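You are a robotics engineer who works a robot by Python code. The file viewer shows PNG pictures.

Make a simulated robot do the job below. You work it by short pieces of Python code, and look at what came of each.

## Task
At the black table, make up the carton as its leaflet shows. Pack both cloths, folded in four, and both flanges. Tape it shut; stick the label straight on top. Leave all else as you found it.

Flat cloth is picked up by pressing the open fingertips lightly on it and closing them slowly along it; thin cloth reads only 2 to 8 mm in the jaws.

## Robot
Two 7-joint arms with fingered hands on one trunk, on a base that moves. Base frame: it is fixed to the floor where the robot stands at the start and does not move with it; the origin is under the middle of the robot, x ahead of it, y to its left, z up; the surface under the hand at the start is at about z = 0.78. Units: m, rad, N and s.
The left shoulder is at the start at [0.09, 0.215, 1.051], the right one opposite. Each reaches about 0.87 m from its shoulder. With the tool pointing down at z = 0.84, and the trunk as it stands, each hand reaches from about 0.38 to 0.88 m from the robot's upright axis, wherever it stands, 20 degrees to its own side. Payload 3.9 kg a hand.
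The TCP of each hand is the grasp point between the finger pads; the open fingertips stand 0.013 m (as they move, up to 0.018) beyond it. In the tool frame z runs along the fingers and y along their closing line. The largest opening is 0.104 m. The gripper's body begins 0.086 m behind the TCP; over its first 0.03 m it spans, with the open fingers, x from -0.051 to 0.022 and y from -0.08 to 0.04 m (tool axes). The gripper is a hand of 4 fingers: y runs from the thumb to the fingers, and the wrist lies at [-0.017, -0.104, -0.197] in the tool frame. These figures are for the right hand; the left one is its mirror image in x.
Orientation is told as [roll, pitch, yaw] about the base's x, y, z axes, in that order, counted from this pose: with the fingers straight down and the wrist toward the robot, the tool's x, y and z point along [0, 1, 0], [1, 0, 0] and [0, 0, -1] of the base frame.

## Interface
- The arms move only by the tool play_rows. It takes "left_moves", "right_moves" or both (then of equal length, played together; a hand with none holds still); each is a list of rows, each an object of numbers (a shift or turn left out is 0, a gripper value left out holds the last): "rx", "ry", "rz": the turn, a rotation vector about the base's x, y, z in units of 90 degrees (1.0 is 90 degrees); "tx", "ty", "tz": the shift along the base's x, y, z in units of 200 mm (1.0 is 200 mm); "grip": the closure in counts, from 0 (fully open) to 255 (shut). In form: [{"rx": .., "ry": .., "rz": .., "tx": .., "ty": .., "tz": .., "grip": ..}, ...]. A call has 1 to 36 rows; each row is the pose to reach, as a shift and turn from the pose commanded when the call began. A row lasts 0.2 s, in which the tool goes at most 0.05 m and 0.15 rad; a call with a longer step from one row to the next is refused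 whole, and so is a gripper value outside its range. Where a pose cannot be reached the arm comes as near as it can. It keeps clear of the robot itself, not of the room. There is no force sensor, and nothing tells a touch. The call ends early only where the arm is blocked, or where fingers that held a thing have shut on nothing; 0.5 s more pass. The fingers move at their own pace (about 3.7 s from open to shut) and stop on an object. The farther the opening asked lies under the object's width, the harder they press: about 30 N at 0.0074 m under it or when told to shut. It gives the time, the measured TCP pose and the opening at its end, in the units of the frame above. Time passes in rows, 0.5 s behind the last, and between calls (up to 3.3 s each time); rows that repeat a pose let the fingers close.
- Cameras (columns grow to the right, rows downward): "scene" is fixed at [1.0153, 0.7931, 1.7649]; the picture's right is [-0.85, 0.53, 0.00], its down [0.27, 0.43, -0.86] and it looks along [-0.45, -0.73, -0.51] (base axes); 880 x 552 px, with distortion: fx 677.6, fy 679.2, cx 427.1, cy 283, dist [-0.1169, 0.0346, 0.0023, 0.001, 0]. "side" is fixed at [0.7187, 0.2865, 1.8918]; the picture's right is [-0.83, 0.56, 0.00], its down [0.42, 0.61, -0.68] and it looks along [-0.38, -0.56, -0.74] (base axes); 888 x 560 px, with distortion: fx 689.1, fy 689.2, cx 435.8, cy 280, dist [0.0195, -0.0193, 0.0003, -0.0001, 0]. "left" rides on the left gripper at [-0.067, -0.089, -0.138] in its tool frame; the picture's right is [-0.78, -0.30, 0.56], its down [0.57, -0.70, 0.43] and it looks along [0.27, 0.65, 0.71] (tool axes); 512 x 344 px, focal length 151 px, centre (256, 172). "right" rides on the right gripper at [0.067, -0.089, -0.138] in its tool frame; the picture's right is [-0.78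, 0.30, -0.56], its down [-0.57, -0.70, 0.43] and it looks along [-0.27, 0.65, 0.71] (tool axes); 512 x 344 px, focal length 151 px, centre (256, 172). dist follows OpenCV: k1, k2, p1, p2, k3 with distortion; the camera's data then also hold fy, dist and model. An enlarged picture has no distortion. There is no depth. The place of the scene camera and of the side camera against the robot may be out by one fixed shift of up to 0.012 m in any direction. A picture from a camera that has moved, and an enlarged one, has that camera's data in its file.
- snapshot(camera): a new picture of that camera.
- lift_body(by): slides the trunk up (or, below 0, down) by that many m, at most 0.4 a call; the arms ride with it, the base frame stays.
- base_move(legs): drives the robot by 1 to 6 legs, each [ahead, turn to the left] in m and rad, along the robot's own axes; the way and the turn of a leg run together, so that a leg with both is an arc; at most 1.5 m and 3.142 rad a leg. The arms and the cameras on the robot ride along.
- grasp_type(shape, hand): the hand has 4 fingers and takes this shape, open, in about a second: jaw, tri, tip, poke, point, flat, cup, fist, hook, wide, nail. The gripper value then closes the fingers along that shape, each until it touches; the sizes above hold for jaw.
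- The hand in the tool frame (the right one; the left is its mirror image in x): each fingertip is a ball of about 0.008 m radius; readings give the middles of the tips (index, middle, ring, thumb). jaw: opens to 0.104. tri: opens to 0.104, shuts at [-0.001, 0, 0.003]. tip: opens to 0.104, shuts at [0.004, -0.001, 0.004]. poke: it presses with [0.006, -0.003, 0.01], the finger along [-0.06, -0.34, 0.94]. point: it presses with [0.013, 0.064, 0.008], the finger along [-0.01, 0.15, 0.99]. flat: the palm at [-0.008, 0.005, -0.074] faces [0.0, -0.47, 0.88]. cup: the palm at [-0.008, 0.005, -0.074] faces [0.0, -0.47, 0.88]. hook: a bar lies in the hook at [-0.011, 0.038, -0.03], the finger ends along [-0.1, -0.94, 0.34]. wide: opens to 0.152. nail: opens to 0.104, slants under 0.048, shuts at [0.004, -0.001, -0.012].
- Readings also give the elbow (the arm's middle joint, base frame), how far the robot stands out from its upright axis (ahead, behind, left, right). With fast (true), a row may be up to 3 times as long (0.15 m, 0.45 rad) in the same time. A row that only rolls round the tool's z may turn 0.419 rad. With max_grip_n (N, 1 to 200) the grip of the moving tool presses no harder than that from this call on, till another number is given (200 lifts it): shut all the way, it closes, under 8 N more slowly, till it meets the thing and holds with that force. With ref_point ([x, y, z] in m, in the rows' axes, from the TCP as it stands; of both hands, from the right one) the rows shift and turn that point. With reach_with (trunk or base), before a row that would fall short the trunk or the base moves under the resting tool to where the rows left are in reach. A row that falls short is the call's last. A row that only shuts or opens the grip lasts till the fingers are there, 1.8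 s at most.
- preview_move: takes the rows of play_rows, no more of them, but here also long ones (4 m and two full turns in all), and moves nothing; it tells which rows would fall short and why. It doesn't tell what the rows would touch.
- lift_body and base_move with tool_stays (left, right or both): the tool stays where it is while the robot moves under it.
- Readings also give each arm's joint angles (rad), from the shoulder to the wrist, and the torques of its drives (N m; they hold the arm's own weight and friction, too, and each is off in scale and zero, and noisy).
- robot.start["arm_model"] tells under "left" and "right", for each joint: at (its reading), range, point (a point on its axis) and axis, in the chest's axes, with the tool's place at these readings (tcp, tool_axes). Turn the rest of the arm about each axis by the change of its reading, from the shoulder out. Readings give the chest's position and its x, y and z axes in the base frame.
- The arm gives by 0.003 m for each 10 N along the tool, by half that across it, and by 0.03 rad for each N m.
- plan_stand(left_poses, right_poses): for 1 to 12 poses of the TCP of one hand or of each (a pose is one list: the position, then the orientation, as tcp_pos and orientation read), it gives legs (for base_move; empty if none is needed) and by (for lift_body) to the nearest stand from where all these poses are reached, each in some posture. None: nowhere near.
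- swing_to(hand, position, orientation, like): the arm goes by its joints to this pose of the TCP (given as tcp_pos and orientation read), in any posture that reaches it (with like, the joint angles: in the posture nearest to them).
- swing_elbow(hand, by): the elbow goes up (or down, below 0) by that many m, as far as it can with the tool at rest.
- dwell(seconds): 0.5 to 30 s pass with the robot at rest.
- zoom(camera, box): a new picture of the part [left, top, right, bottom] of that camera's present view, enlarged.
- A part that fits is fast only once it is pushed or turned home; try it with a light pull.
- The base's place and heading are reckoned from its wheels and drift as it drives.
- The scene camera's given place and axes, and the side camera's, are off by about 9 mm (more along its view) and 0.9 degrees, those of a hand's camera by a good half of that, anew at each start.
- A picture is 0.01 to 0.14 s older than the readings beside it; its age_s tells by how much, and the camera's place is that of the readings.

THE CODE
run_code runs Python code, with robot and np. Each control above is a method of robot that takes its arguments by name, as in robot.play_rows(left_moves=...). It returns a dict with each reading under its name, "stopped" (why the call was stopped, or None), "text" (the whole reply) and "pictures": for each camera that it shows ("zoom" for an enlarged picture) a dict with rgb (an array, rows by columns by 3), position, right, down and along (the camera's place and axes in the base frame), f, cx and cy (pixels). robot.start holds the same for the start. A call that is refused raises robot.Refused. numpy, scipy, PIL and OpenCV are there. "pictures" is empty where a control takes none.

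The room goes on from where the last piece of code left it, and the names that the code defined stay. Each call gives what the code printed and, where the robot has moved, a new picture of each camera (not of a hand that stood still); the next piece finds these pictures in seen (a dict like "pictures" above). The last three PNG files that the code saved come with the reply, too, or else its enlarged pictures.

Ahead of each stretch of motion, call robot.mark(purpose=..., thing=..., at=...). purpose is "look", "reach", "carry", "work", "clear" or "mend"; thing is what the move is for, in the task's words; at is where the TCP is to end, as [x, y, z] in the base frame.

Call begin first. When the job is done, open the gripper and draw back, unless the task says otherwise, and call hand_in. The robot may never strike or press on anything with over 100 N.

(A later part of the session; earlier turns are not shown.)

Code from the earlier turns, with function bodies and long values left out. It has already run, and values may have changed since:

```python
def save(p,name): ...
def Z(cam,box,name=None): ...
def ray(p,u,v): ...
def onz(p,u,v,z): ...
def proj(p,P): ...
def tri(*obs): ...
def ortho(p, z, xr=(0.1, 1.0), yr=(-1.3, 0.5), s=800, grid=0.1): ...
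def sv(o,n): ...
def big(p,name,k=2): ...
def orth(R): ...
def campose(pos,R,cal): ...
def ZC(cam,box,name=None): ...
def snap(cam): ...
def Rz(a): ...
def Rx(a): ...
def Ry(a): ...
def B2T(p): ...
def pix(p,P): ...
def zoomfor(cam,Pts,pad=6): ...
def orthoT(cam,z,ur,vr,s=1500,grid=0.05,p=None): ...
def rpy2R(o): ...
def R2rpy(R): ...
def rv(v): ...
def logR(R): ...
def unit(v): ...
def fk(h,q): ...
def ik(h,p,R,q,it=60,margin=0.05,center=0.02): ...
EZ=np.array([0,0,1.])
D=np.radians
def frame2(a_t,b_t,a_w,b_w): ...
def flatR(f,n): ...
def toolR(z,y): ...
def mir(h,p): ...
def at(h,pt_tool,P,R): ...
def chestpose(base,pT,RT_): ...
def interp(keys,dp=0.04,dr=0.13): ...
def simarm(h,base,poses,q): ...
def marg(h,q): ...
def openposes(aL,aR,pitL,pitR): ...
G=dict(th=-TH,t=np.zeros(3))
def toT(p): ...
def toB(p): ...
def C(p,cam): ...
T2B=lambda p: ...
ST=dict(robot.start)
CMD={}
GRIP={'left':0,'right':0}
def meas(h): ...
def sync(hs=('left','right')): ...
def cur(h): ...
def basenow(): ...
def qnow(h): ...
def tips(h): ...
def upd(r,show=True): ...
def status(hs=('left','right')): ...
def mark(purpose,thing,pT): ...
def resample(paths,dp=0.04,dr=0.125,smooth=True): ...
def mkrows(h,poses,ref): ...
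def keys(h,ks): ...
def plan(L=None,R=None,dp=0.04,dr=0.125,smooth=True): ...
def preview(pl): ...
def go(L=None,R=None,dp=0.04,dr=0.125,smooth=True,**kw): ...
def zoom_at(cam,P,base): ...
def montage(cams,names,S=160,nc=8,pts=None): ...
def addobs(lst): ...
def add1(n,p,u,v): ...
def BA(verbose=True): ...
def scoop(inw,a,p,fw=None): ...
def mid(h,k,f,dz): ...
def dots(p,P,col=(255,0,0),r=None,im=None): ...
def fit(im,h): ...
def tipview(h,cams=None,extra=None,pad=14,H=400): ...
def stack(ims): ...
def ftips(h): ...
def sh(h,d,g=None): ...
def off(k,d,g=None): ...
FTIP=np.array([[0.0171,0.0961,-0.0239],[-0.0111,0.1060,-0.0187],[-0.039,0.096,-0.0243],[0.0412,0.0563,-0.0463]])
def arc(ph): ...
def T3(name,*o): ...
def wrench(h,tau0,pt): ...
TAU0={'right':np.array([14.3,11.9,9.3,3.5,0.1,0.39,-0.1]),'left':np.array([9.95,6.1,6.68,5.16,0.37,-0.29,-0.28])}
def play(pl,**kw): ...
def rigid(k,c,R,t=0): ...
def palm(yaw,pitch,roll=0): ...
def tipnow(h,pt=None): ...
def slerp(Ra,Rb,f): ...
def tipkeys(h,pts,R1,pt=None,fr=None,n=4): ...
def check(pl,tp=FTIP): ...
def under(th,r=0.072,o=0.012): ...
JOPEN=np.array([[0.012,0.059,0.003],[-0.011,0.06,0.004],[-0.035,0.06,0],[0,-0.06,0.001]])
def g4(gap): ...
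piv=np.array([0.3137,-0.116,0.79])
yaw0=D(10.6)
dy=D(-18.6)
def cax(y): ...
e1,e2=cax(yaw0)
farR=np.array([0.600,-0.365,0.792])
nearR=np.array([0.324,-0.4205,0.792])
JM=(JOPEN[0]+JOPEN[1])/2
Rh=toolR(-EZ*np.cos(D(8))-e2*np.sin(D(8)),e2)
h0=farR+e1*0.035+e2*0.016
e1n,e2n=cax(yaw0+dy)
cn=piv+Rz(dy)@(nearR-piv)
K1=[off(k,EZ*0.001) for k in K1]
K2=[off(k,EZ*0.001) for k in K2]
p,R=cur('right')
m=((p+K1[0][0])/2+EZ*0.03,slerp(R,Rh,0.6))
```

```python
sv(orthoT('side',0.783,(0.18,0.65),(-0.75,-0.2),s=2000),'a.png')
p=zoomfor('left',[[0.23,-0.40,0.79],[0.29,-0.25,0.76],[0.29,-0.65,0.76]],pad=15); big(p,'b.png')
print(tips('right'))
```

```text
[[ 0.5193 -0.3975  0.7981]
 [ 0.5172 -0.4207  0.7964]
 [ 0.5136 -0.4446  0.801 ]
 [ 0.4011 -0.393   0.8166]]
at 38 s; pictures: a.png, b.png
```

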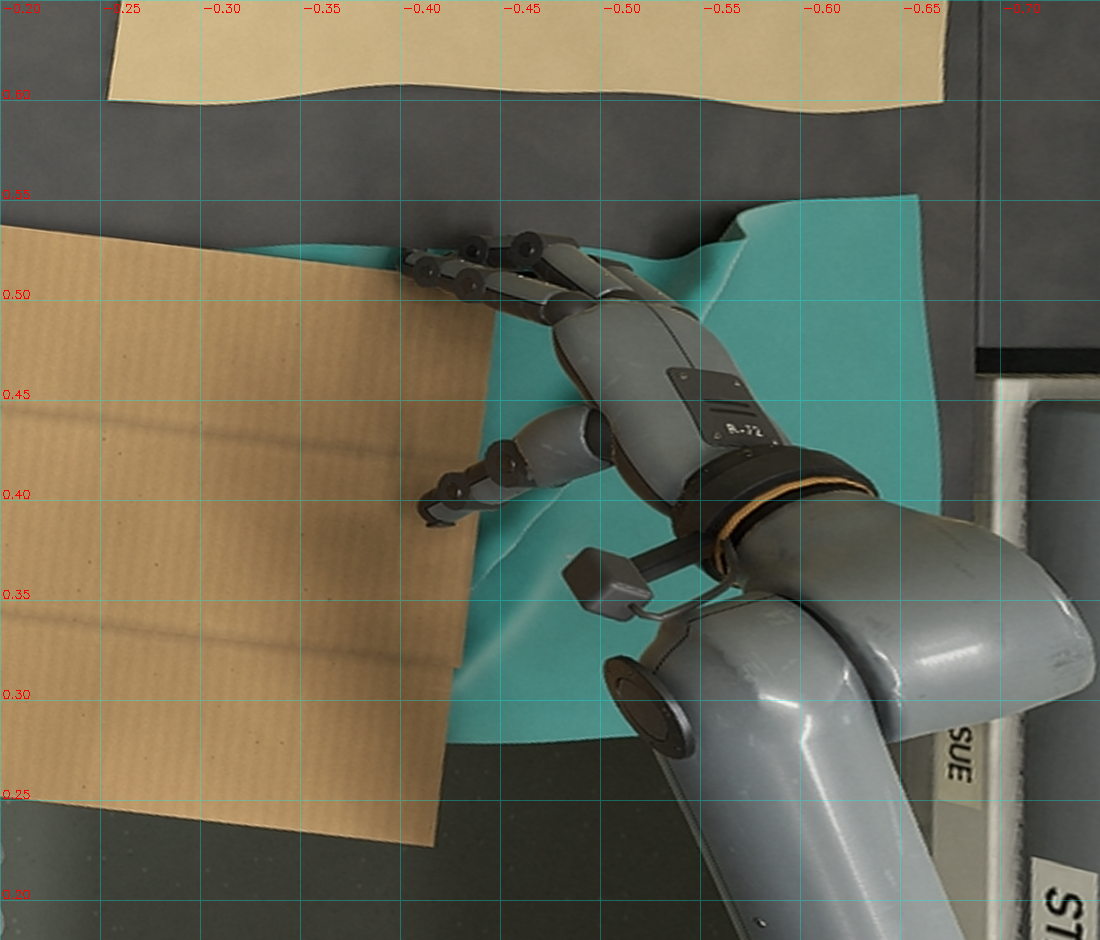

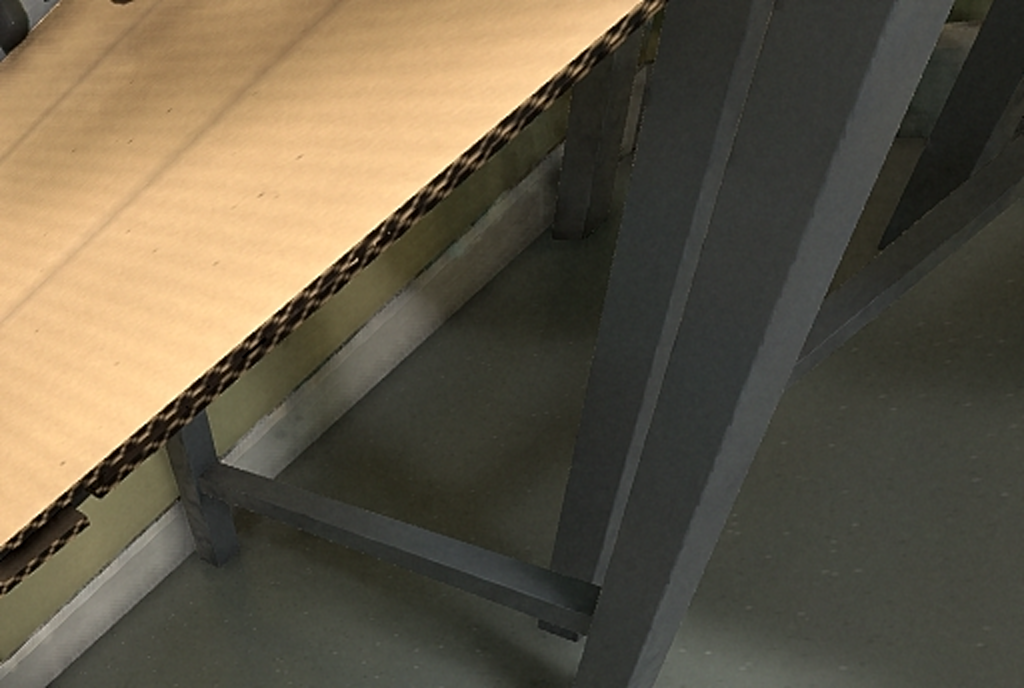

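```python
e1,e2=cax(D(-7.5)); cn=np.array([0.229,-0.408,0.794])
Rp=toolR(e1*np.cos(D(17))+e2*np.sin(D(17)),-EZ)
pp=cn+e2*0.031+e1*0.013
pre=pp-Rp[:,2]*0.045
ZERO=np.zeros(3)
KR=tipkeys('right',[[0.462,-0.40,0.85],[0.34,-0.44,0.885],[0.235,-0.46,0.85],pre],Rp,pt=ZERO,fr=[0.03,0.5,0.95,1])
KR=[k+(g4(0.104-0.054*min(1,(i+1)/10)),) for i,k in enumerate(KR)]
pl=plan(R=KR); r=preview(pl); check(pl,JOPEN)
print(np.round([[*(JOPEN@x[1].T+x[0])[:3].mean(0)] for x in pl['right']],3))
```

```text
20 rows; every row is in reach
right fingertips at the last pose, as now bent (base frame): [[0.057, -0.511, 0.737], [0.042, -0.493, 0.736], [0.023, -0.478, 0.736], [0.047, -0.503, 0.856]]
right ikerr 0.0 q [-0.34  1.03  0.16  1.68  1.99 -1.3   1.62] elbow [-0.167  -0.4906  1.0056] wrist [ 0.146  -0.612   0.8984] min z elbow/wrist 1.006 0.898
[[ 0.2549 -0.4424  0.735 ]
 [ 0.2344 -0.4319  0.734 ]
 [ 0.2109 -0.4256  0.734 ]
 [ 0.2432 -0.4392  0.854 ]]
[[ 0.518 -0.42   0.816]
 [ 0.511 -0.425  0.84 ]
 [ 0.494 -0.433  0.844]
 [ 0.476 -0.441  0.845]
 [ 0.458 -0.448  0.845]
 [ 0.439 -0.454  0.844]
 [ 0.419 -0.46   0.843]
 [ 0.4   -0.464  0.842]
 [ 0.381 -0.467  0.839]
 [ 0.362 -0.47   0.837]
 [ 0.344 -0.471  0.832]
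 [ 0.325 -0.471  0.828]
 [ 0.307 -0.47   0.823]
 [ 0.289 -0.469  0.817]
 [ 0.272 -0.467  0.812]
 [ 0.255 -0.464  0.806]
 [ 0.239 -0.461  0.799]
 [ 0.227 -0.457  0.787]
 [ 0.229 -0.443  0.751]
 [ 0.233 -0.433  0.734]]
at 38 s; pictures: scene, side
```

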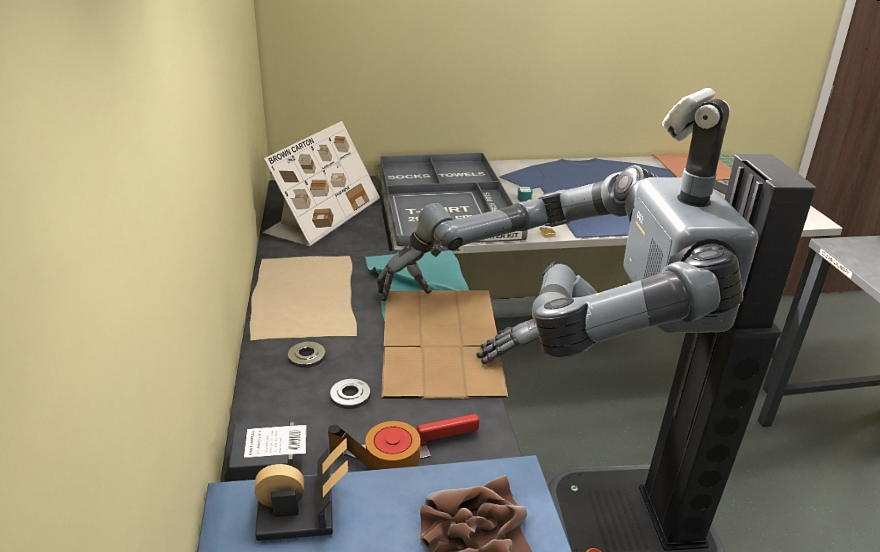

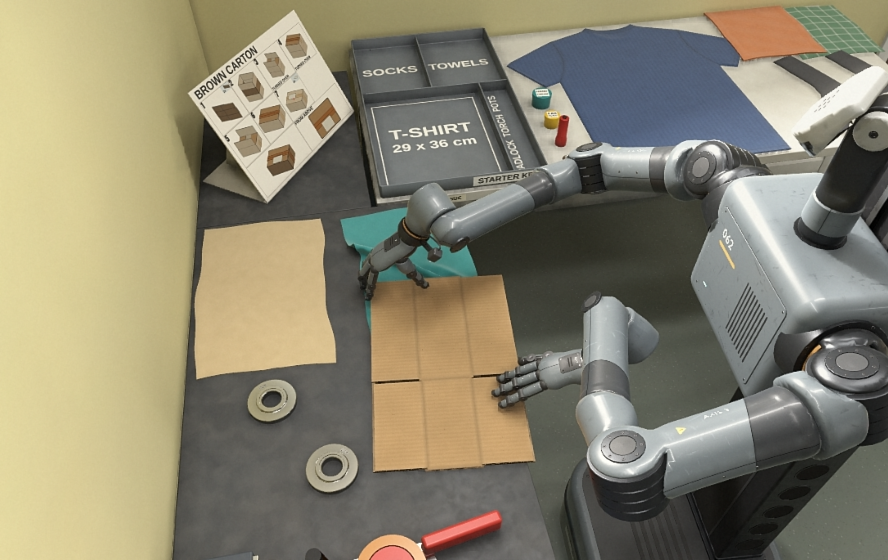

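```python
KR=tipkeys('right',[[0.466,-0.402,0.86],[0.34,-0.44,0.895],[0.235,-0.455,0.85],pre],Rp,pt=ZERO,fr=[0.02,0.5,0.95,1])
KR=[k+(g4(0.104-0.054*min(1,max(0,(i-2)/8))),) for i,k in enumerate(KR)]
mark('reach','carton flaps',pp); go(R=KR); status(); print(tips('right'))
TAU0['right']=np.array(ST['right_joint torques'])
pa=zoomfor('scene',[cn],pad=40); pb=zoomfor('side',[cn],pad=40); pc=zoomfor('right',[cn,pp],pad=40)
sv(stack([np.hstack([fit(dots(p,np.vstack([cn,pp])),560) for p in (pa,pb)]),fit(dots(pc,np.vstack([cn,pp])),688)]),'a.png')
```

```text
t 42.4 base [-0.145 -0.018 -0.091  1.146]
left tcp [ 0.209  -0.109   0.7749] err [0.3 0.5 3.3] mm [-0.2 -1.   0.2] gap 0.0 q [ 1.32  0.49 -1.61  2.06 -2.56  1.51 -1.24] tau [11.85, 0.62, 5.54, 4.96, 0.22, 0.26, -0.21]
right tcp [ 0.2422 -0.4388  0.7954] err [-0.5  1.3  1.4] mm [ 0.1 -0.1  0.1] gap 0.05 q [-0.29  0.78  0.33  1.7   1.75 -1.51  1.68] tau [5.07, 11.14, 8.04, 5.14, 0.27, 0.24, -0.02]
[[ 0.2533 -0.4391  0.7637]
 [ 0.233  -0.4316  0.763 ]
 [ 0.2134 -0.4253  0.7622]
 [ 0.2444 -0.4364  0.8286]]
at 42 s; pictures: scene, right, side, a.png
```

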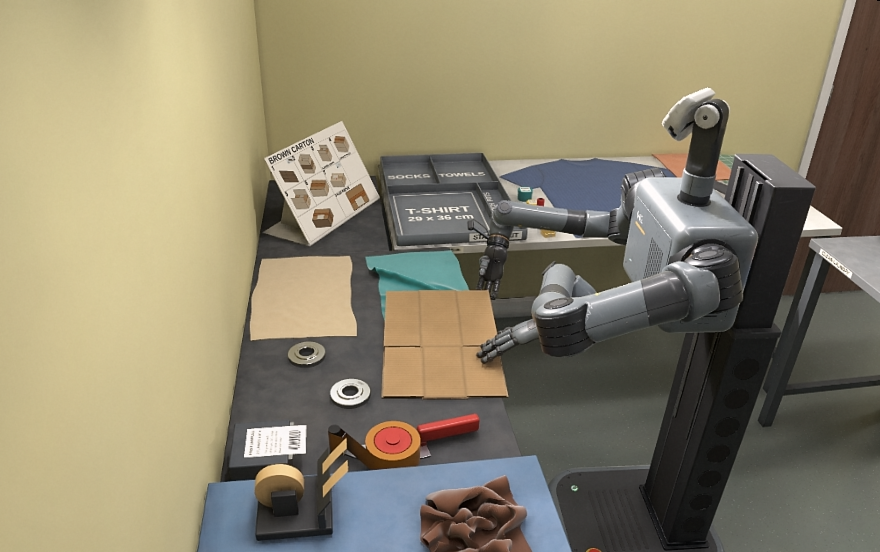

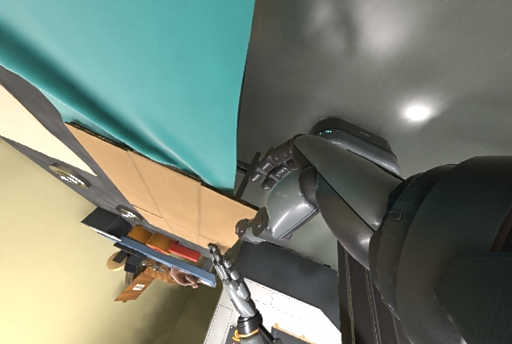

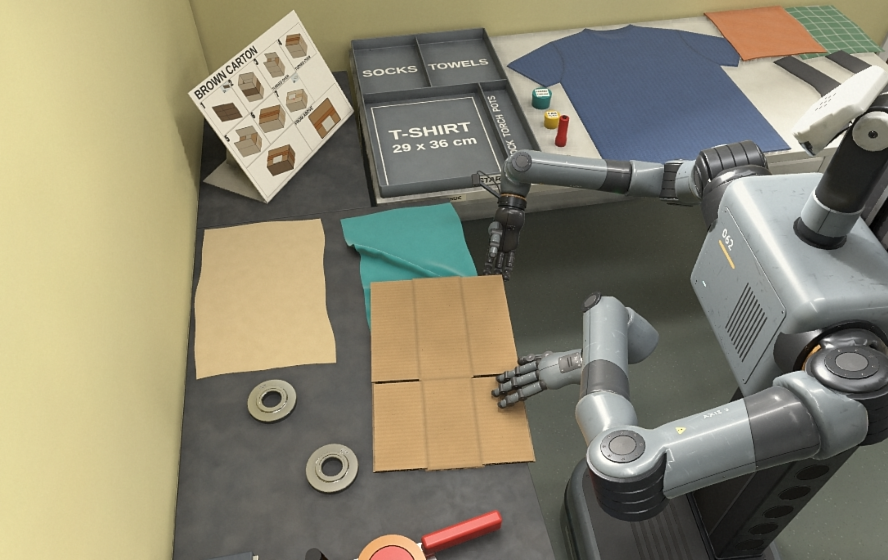

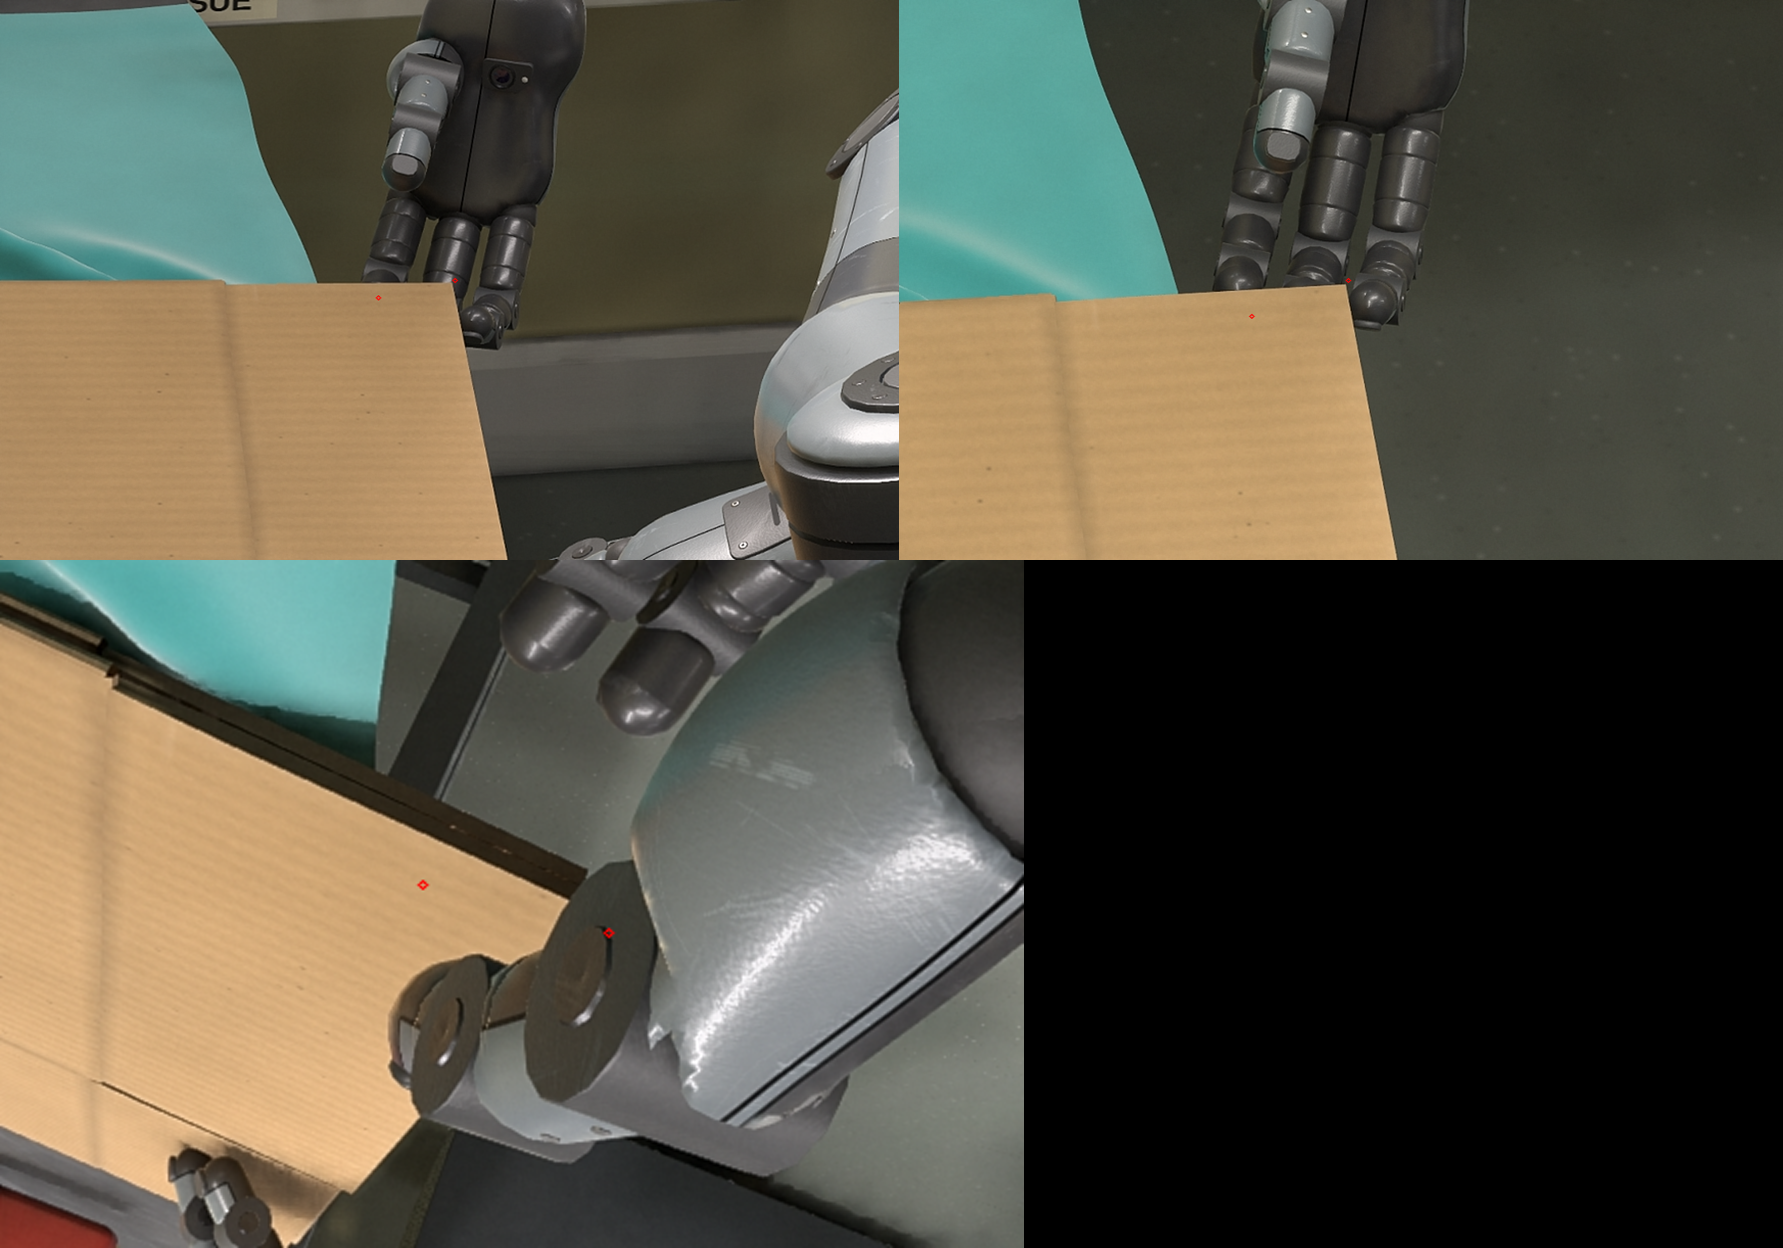

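```python
pp=cn+e2*0.030+e1*0.013; pp[2]=0.7895
mark('reach','carton flaps',pp)
go(R=[(pp,Rp)],dp=0.02)
go(R=[(pp,Rp,255)],max_grip_n=30)
if ST['right_finger_gap']>0.012: go(R=[(pp,Rp,255)])
print(ST['right_finger_gap'],ST['right_fingertips'])
RLw=palm(-12,26)
win=np.array([0.257,-0.197,0.79])
KL=tipkeys('left',[[0.305,-0.118,0.812],[0.245,-0.15,0.815],win-e2*0.027+EZ*0.012],RLw)
mark('clear','carton',KL[-1][0]); go(L=KL,dp=0.03)
hg=cn+e2*0.092; hg[2]=0.7895
KR=[rigid((pp,Rp),hg,rv(e1*D(a))) for a in (10,20,30,40,50)]
mark('work','carton flaps',KR[-1][0]); go(R=KR,dr=0.1); status()
print(ST['right_finger_gap'],ST['right_fingertips'])
Z('side',[335,230,575,500],'b.png')
p=zoomfor('left',[[0.26,-0.12,0.79],[0.3,-0.35,0.86],[0.35,-0.2,0.79]],pad=20); big(p,'a.png')
```

```text
0.0042 [[0.0077, 0.0104, 0.0034], [-0.0111, 0.011, 0.0043], [-0.0297, 0.0108, -0.0007], [0.0003, -0.0069, 0.0028]]
NOTE ["left hand out of reach, approached as far as the arm can: row 5 (row 5: the arm would meet the robot's body; short by 0.024 m and 0.0 rad)"]
!! ['left'] t: 48.1
left_tcp_pos: [0.0619, -0.1934, 0.7934]
left_orientation: [0.0, -0.024, -0.6]
left_finger_gap: 0.0
left_shape: flat
left_fingertips: [[-0.017, 0.0959, -0.0239], [0.0111, 0.102, -0.014], [0.0389, 0.097, -0.0225], [-0.0408, 0.0558, -0.0463]]
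left_joint angles: [1.44, 0.232, -1.632, 2.049, -2.463, 1.655, -1.058]
left_joint torques: [11.18, 1.23, 7.45, 5.15, -0.38, 0.65, -0.24]
left_elbow: [0.2721, 0.0179, 1.1101]
left hand out of reach, approached as far as the arm can: row 5 (row 5: the arm would meet the robot's body; short by 0.024 m and 0.0 rad)
right_tcp_pos: [0.079, -0.473, 0.7909]
right_orientation: [0.661, 1.565, -1.74]
right_finger_gap: 0.0042
right_shape: jaw
right_fingertips: [[0.0077, 0.0104, 0.0034], [-0.0111, 0.011, 0.0043], [-0.0297, 0.0108, -0.0007], [0.0003, -0.0069, 0.0028]]
right_joint angles: [-0.279, 0.747, 0.257, 1.794, 1.689, -1.436, 1.761]
right_joint torques: [5.31, 9.8, 7.54, 5.01, 0.34, 0.25, 0.04]
right_elbow: [-0.3271, -0.347, 0.941]
left joints allow a turn about the tool's z of: [2.094, 0.0]
trunk travel left (down, up): [-0.599, 0.341]
robot x, y, heading: [-0.1429, 0.0374, -0.498]
stands out: [0.47, 0.24, 0.29, 0.57]
chest position: [-0.1428, 0.0359, 1.1455]
chest axes: [[0.8792, -0.4764, -0.0002], [0.4764, 0.8792, -0.0004], [0.0003, 0.0002, 1.0]]
t 50.3 base [-0.144 -0.018 -0.091  1.146]
left tcp [ 0.1346 -0.1482  0.7932] err [ 9.6 34.3 13.8] mm [0.1 0.6 0.8] gap 0.0 q [ 1.44  0.23 -1.64  2.05 -2.47  1.65 -1.06] tau [11.17, 0.79, 7.54, 4.57, -0.2, 0.73, -0.26]
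right tcp [ 0.2811 -0.4018  0.8386] err [-1.3  0.1  1.6] mm [-0.3 -1.   0.3] gap 0.0024 q [ 0.18  1.12 -0.15  1.48  2.06 -1.82  2.48] tau [9.57, 12.49, 8.37, 2.86, 0.28, -0.25, 0.53]
0.0024 [[0.0075, 0.0054, 0.0025], [-0.0112, 0.0141, 0.0055], [-0.0306, 0.0199, 0.002], [-0.0059, -0.0084, 0.0018]]
at 50 s; pictures: scene, right, left, side, b.png, a.png
```

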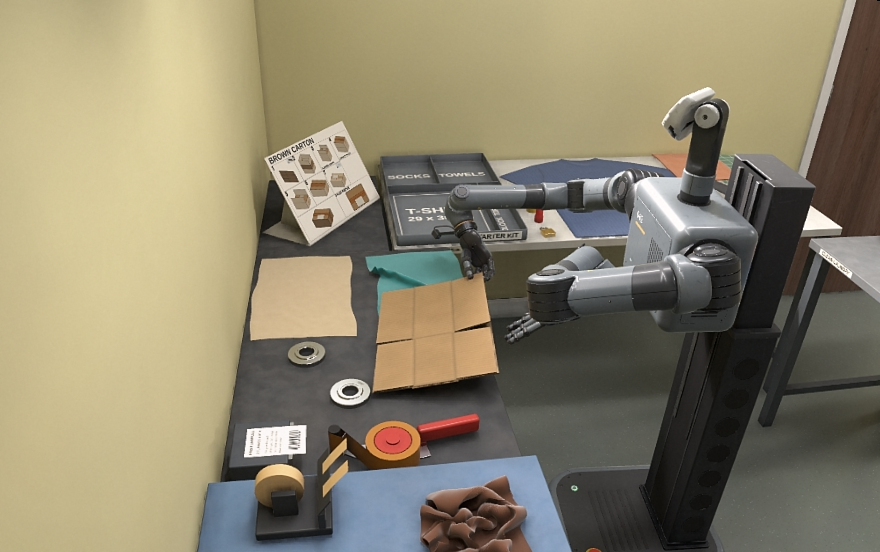

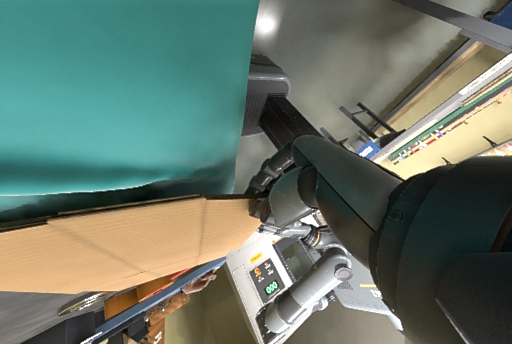

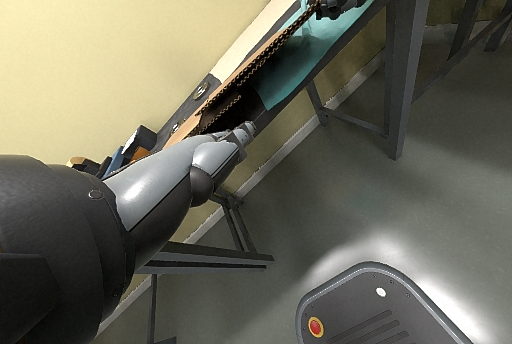

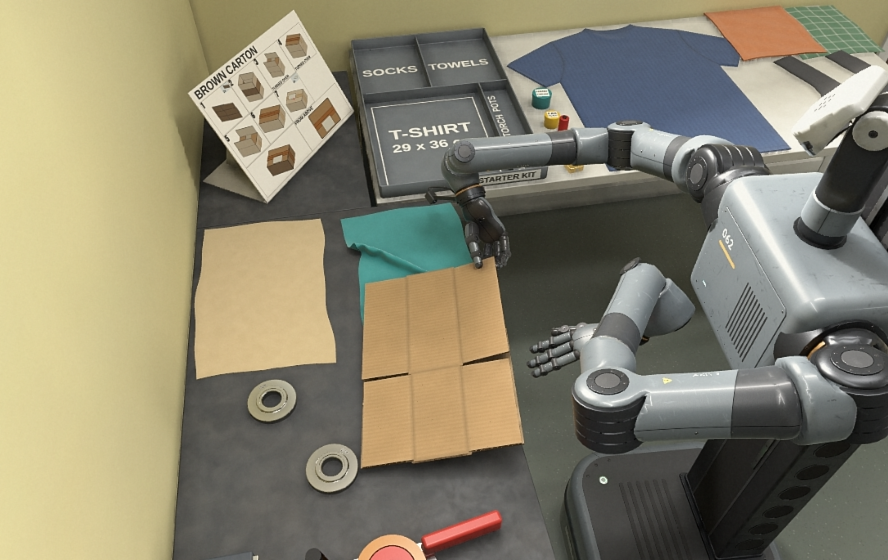

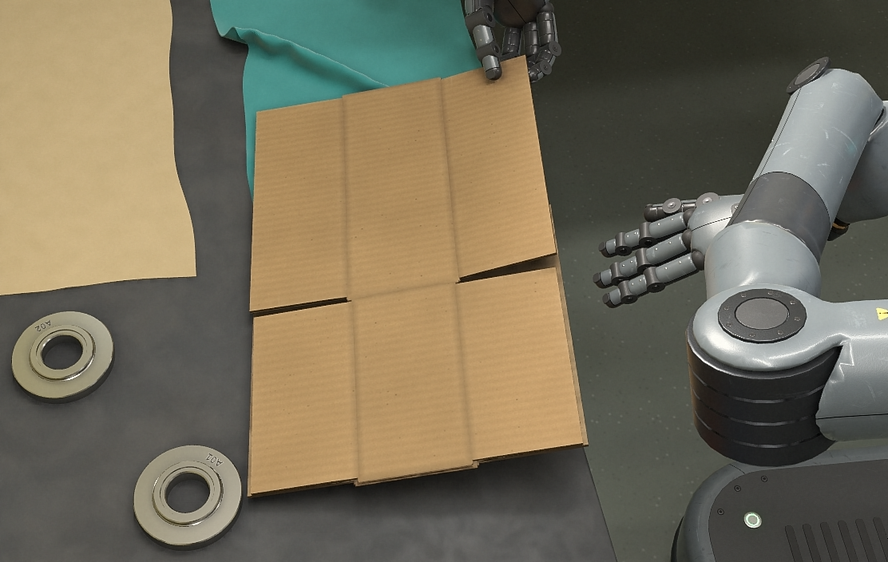

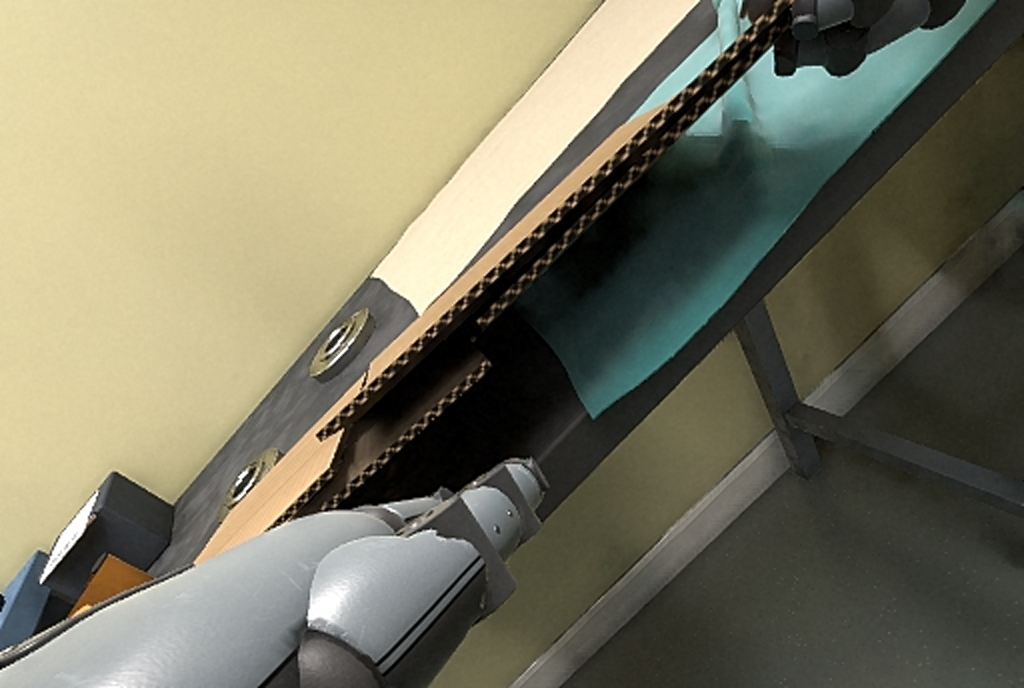

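```python
def cmdcheck(h):
    r=robot.preview_move(**{h+'_moves':[dict(tx=0.0)]}); print(r['text']); print('measured',np.round(toB(tips(h)),3).tolist())
cmdcheck('left')
pl_=zoomfor('left',[[0.26,-0.12,0.79],[0.3,-0.35,0.86],[0.35,-0.2,0.79]],pad=20); pb=ZC('side',[335,230,575,500])
TL=T3('TL',(pl_,317/2,432/2),(pb,555,253))
TS=T3('TS',(pl_,334/2,468/2),(pb,555,267))
BR=T3('BR',(pl_,489/2,362/2),(pb,551,204))
pa=ZC('scene',[360,265,510,400],'a.png')
p=zoomfor('left',[TL,BR],pad=12); big(p,'b.png')
```

```text
every row is in reach
left fingertips at the last pose, as now bent (base frame): [[0.131, -0.261, 0.82], [0.152, -0.242, 0.811], [0.163, -0.216, 0.819], [0.084, -0.258, 0.842]]
measured [[0.131, -0.262, 0.82], [0.151, -0.242, 0.81], [0.163, -0.216, 0.818], [0.084, -0.258, 0.841]]
TL [ 0.2852 -0.1606  0.8596] [1.3 1.3]
TS [ 0.2853 -0.1542  0.846 ] [2.3 2.3]
BR [ 0.2681 -0.2312  0.8342] [2.8 2.8]
at 50 s; pictures: scene, side, a.png, b.png
```

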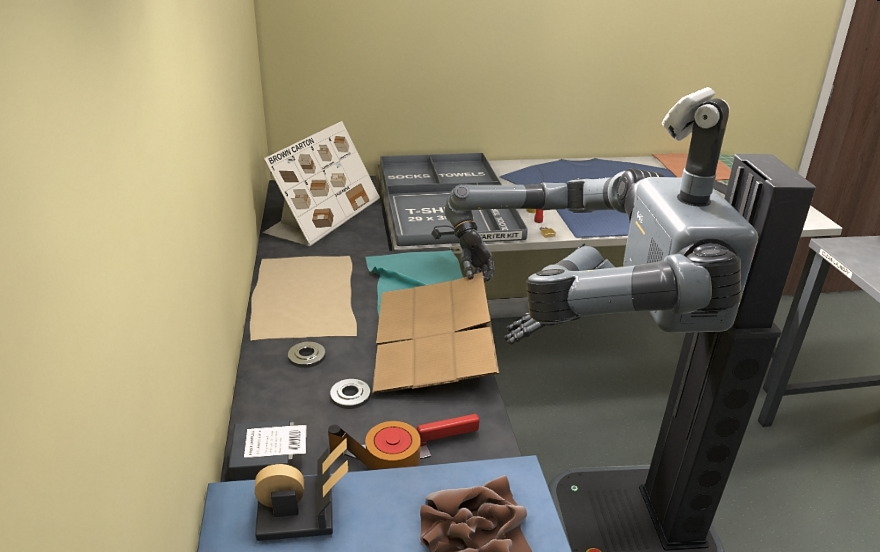

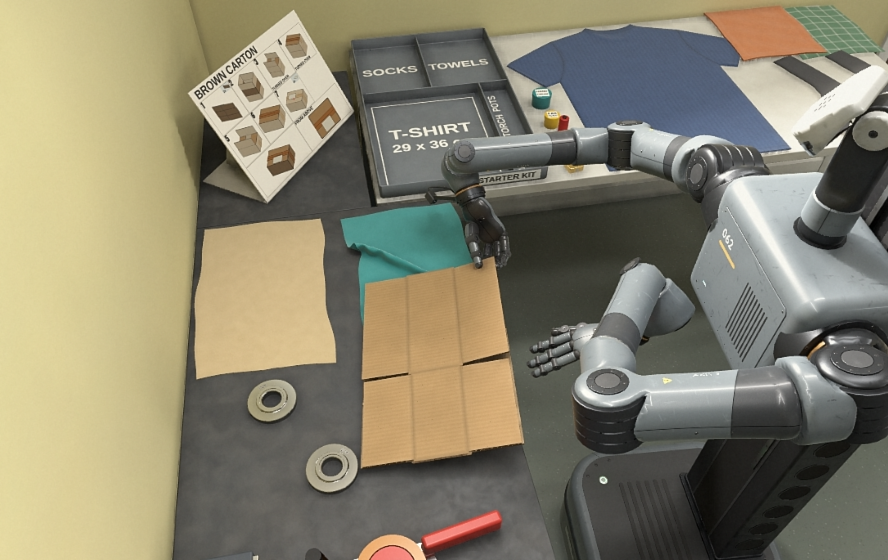

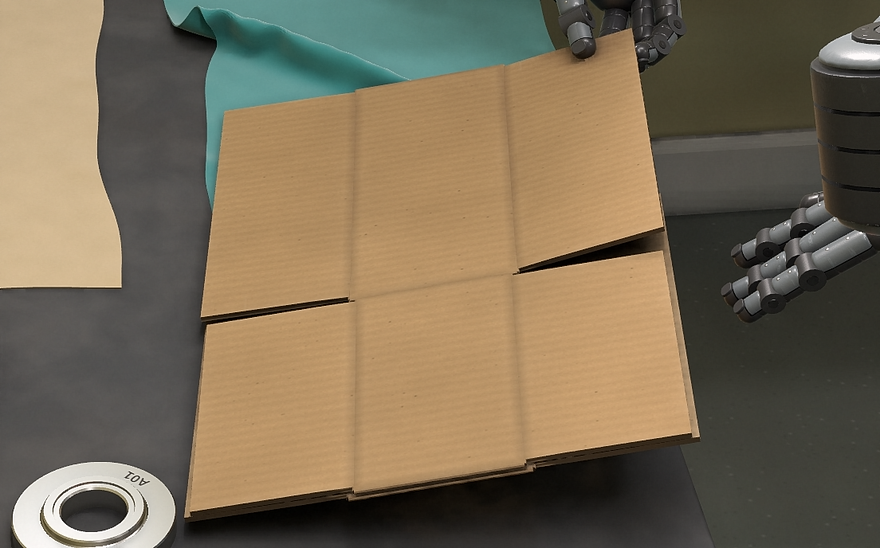

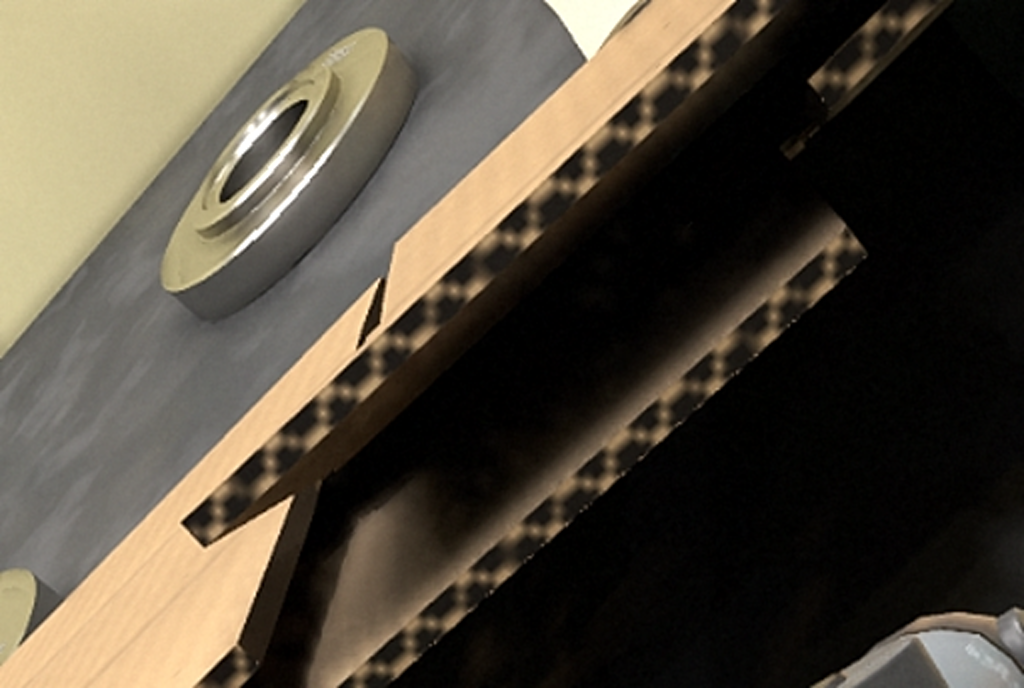

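```python
def play(pl,**kw):
    n=len(next(iter(pl.values()))); nc=int(np.ceil(n/36)); cuts=np.round(np.linspace(0,n,nc+1)).astype(int)
    for a,b in zip(cuts[:-1],cuts[1:]):
        r=upd(robot.play_rows(**{h+'_moves':mkrows(h,pl[h][a:b],CMD[h]) for h in pl},**kw))
        for h in pl:
            p,R,g=pl[h][b-1]; CMD[h]=(toB(p),Rz(-G['th'])@R); GRIP[h]=g
        extra=[l for l in r['text'].split('\n') if l.split(':')[0] not in robot.start and 'joints allow' not in l]
        if extra: print('NOTE',extra)
        short=any('out of reach' in l for l in extra)
        bad=[h for h in pl if np.linalg.norm(meas(h)[0]-cur(h)[0])>0.02]
        if r.get('stopped') or bad or short:
            print('!! play ended',bad)
            if r.get('stopped') or short: sync(list(pl))
            raise RuntimeError('move not completed')
    return True
def quiet_preview(pl):
    n=len(next(iter(pl.values()))); idx=np.unique(np.round(np.linspace(0,n-1,min(n,36))).astype(int))
    r=robot.preview_move(**{h+'_moves':mkrows(h,[pl[h][i] for i in idx],CMD[h]) for h in pl}); return r['text']
def go(L=None,R=None,dp=0.04,dr=0.125,smooth=True,test=True,**kw):
    pl=plan(L,R,dp,dr,smooth)
    if test:
        t=quiet_preview(pl)
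        if not t.startswith('every row is in reach'): print(t); raise RuntimeError('preview failed')
    return play(pl,**kw)
sync(['left'])
cfl=np.array([0.572,-0.012,0.78]); Ry_=Rz(D(6)); t=np.array([-0.002,0.03,0])
mv=lambda p: cfl+Ry_@(p-cfl)+t
KR=[rigid(cur('right'),cfl,Rz(D(6*f)),t*f) for f in (0.33,0.66,1)]
e1,e2=cax(D(-1.5)); TLn,BRn=mv(TL),mv(BR); print(TLn,BRn)
RLw=palm(-26,17)
w0=BRn+e1*0.020-e2*0.022; w0[2]=0.851
KL=tipkeys('left',[w0],RLw,n=3)
print(mir('left',FTIP)@RLw.T+KL[-1][0])
mark('reach','carton flaps',KL[-1][0]); go(L=KL,R=KR,dp=0.02); status(); print(tips('left'))
TAU0['left']=np.array(ST['left_joint torques'])
pl_=zoomfor('left',[TLn,BRn,tips('left')[1]],pad=25); big(pl_,'a.png')
pb=zoomfor('side',[TLn,BRn,tips('left')[1]],pad=25); save(pb,'b.png')
pa=zoomfor('scene',[TLn,BRn,tips('left')[1]],pad=25); save(pa,'c.png')
```

```text
[ 0.3003 -0.1598  0.8596] [ 0.2907 -0.2317  0.8342]
[[ 0.2472 -0.2318  0.8542]
 [ 0.2692 -0.2111  0.851 ]
 [ 0.2716 -0.1813  0.8546]
 [ 0.1977 -0.2344  0.8685]]
t 51.5 base [-0.145 -0.018 -0.091  1.147]
left tcp [ 0.1741 -0.177   0.8126] err [0.  0.2 0.4] mm [ 0.2 -0.1 -0.1] gap 0.0 q [ 1.56  0.28 -1.68  2.08 -2.62  1.48 -1.19] tau [11.35, 1.43, 7.74, 2.79, -0.58, 0.78, -0.18]
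right tcp [ 0.3225 -0.3991  0.8384] err [-0.2  1.   1.4] mm [-0.2 -1.  -0.1] gap 0.0024 q [ 0.49  1.09 -0.42  1.24  2.07 -1.87  2.36] tau [12.14, 11.29, 7.63, 2.66, 0.15, -0.49, 0.54]
[[ 0.247  -0.2317  0.8545]
 [ 0.2655 -0.21    0.8463]
 [ 0.2727 -0.1821  0.8535]
 [ 0.1973 -0.2339  0.8686]]
at 52 s; pictures: scene, right, left, side, a.png, b.png, c.png
```

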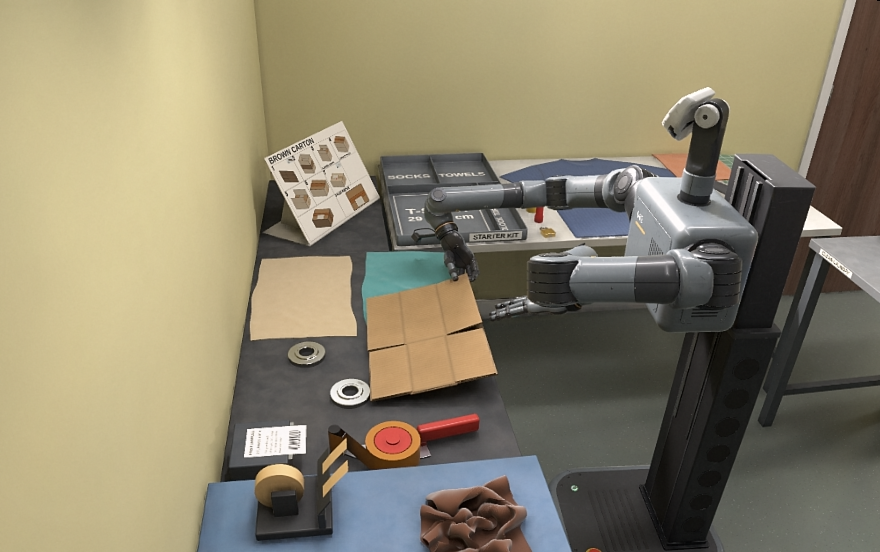

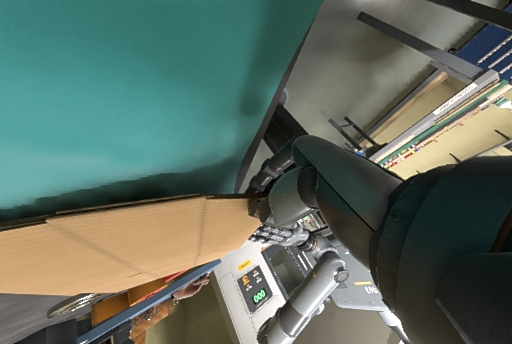

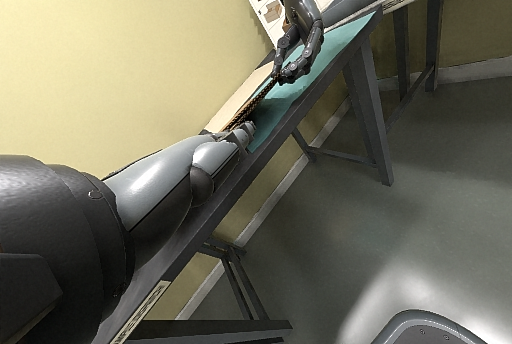

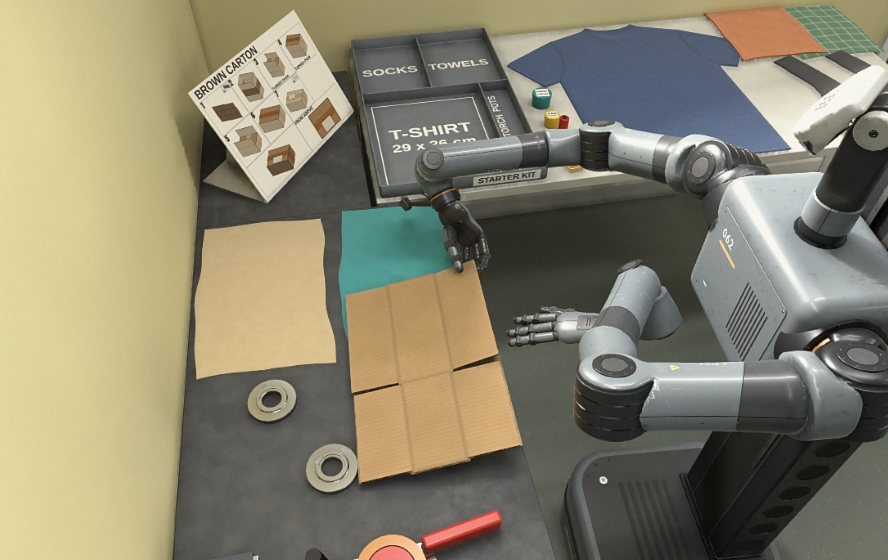

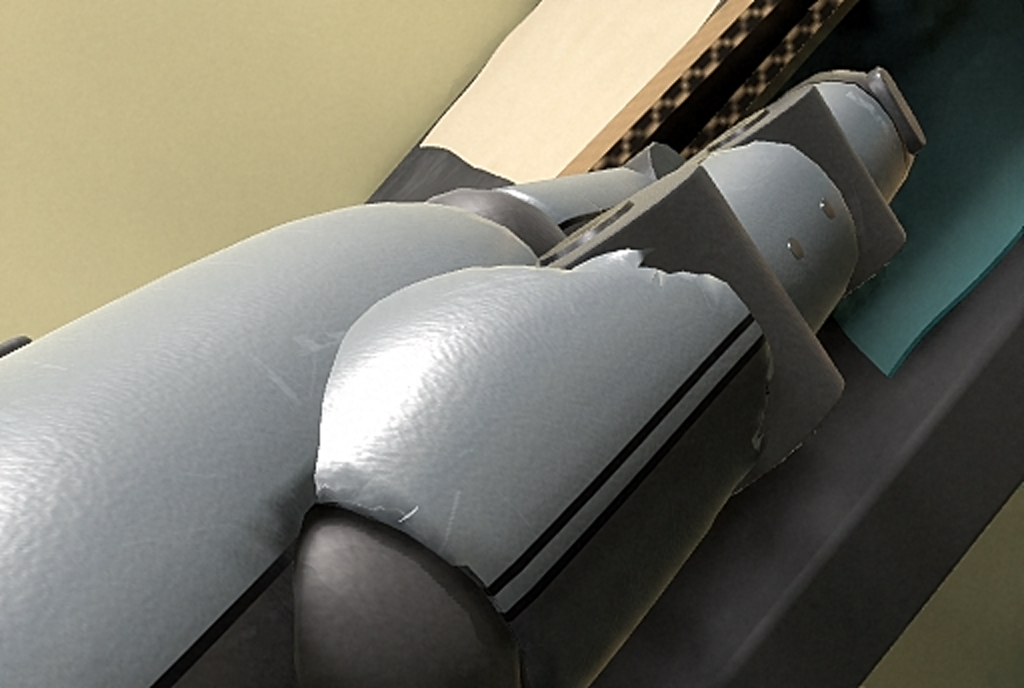

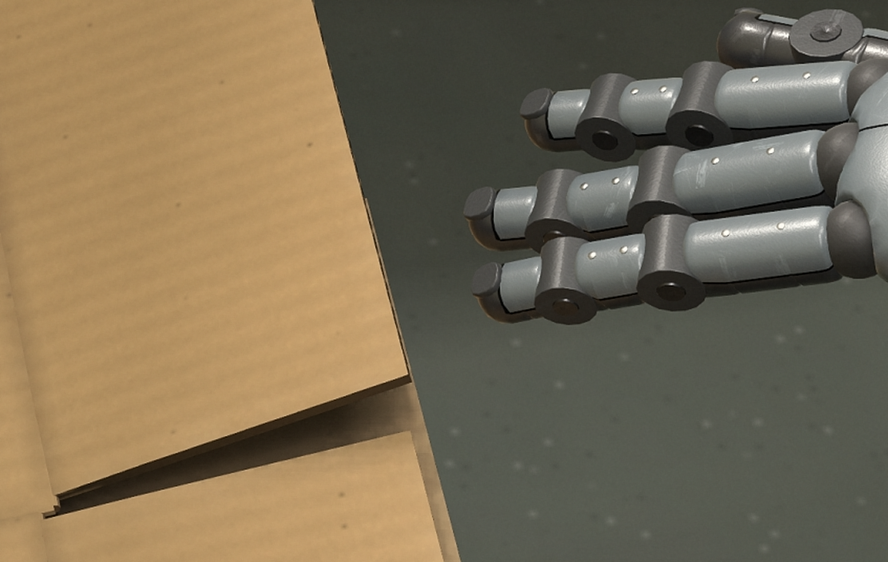

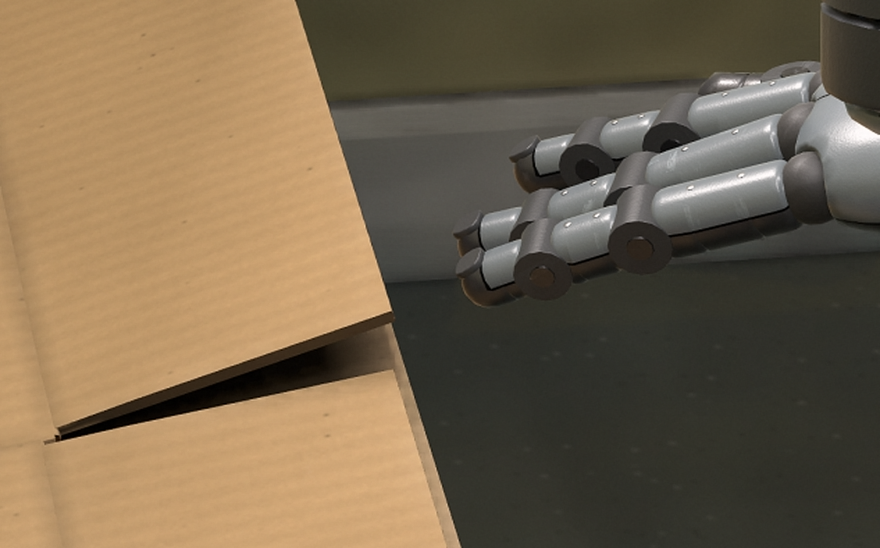

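```python
TL=T3('TL',(pb,409,375),(pa,391,311)); TS=T3('TS',(pb,411,431),(pa,394,370)); RT_=T3('root',(pb,58,495),(pa,58,428))
nr=T3('ring nail',(pb,486,277),(pa,470,264)); nm=T3('mid nail',(pb,479,202),(pa,467,224)); ni=T3('index nail',(pb,536,103),(pa,525,149))
print(onz(pb,366,199,TS[2]-0.009),onz(pb,413,385,TS[2]-0.009))
print(tips('left'))
p=zoomfor('right',[TL,BRn,tips('left')[1]],pad=12); sv(fit(dots(p,tips('left'),r=0.007),688),'a.png')
```

```text
TL [ 0.3057 -0.157   0.8645] [0.4 0.4]
TS [ 0.3058 -0.1504  0.8511] [0.2 0.2]
root [ 0.3889 -0.16    0.834 ] [0.2 0.2]
ring nail [ 0.2782 -0.1875  0.856 ] [0.3 0.3]
mid nail [ 0.2725 -0.2142  0.8502] [0.4 0.4]
index nail [ 0.2527 -0.2357  0.858 ] [0.2 0.2]
[ 0.2971 -0.2264  0.8421] [ 0.2997 -0.1694  0.8421]
[[ 0.247  -0.2317  0.8545]
 [ 0.2655 -0.21    0.8463]
 [ 0.2727 -0.1821  0.8535]
 [ 0.1973 -0.2339  0.8686]]
at 52 s; pictures: a.png
```

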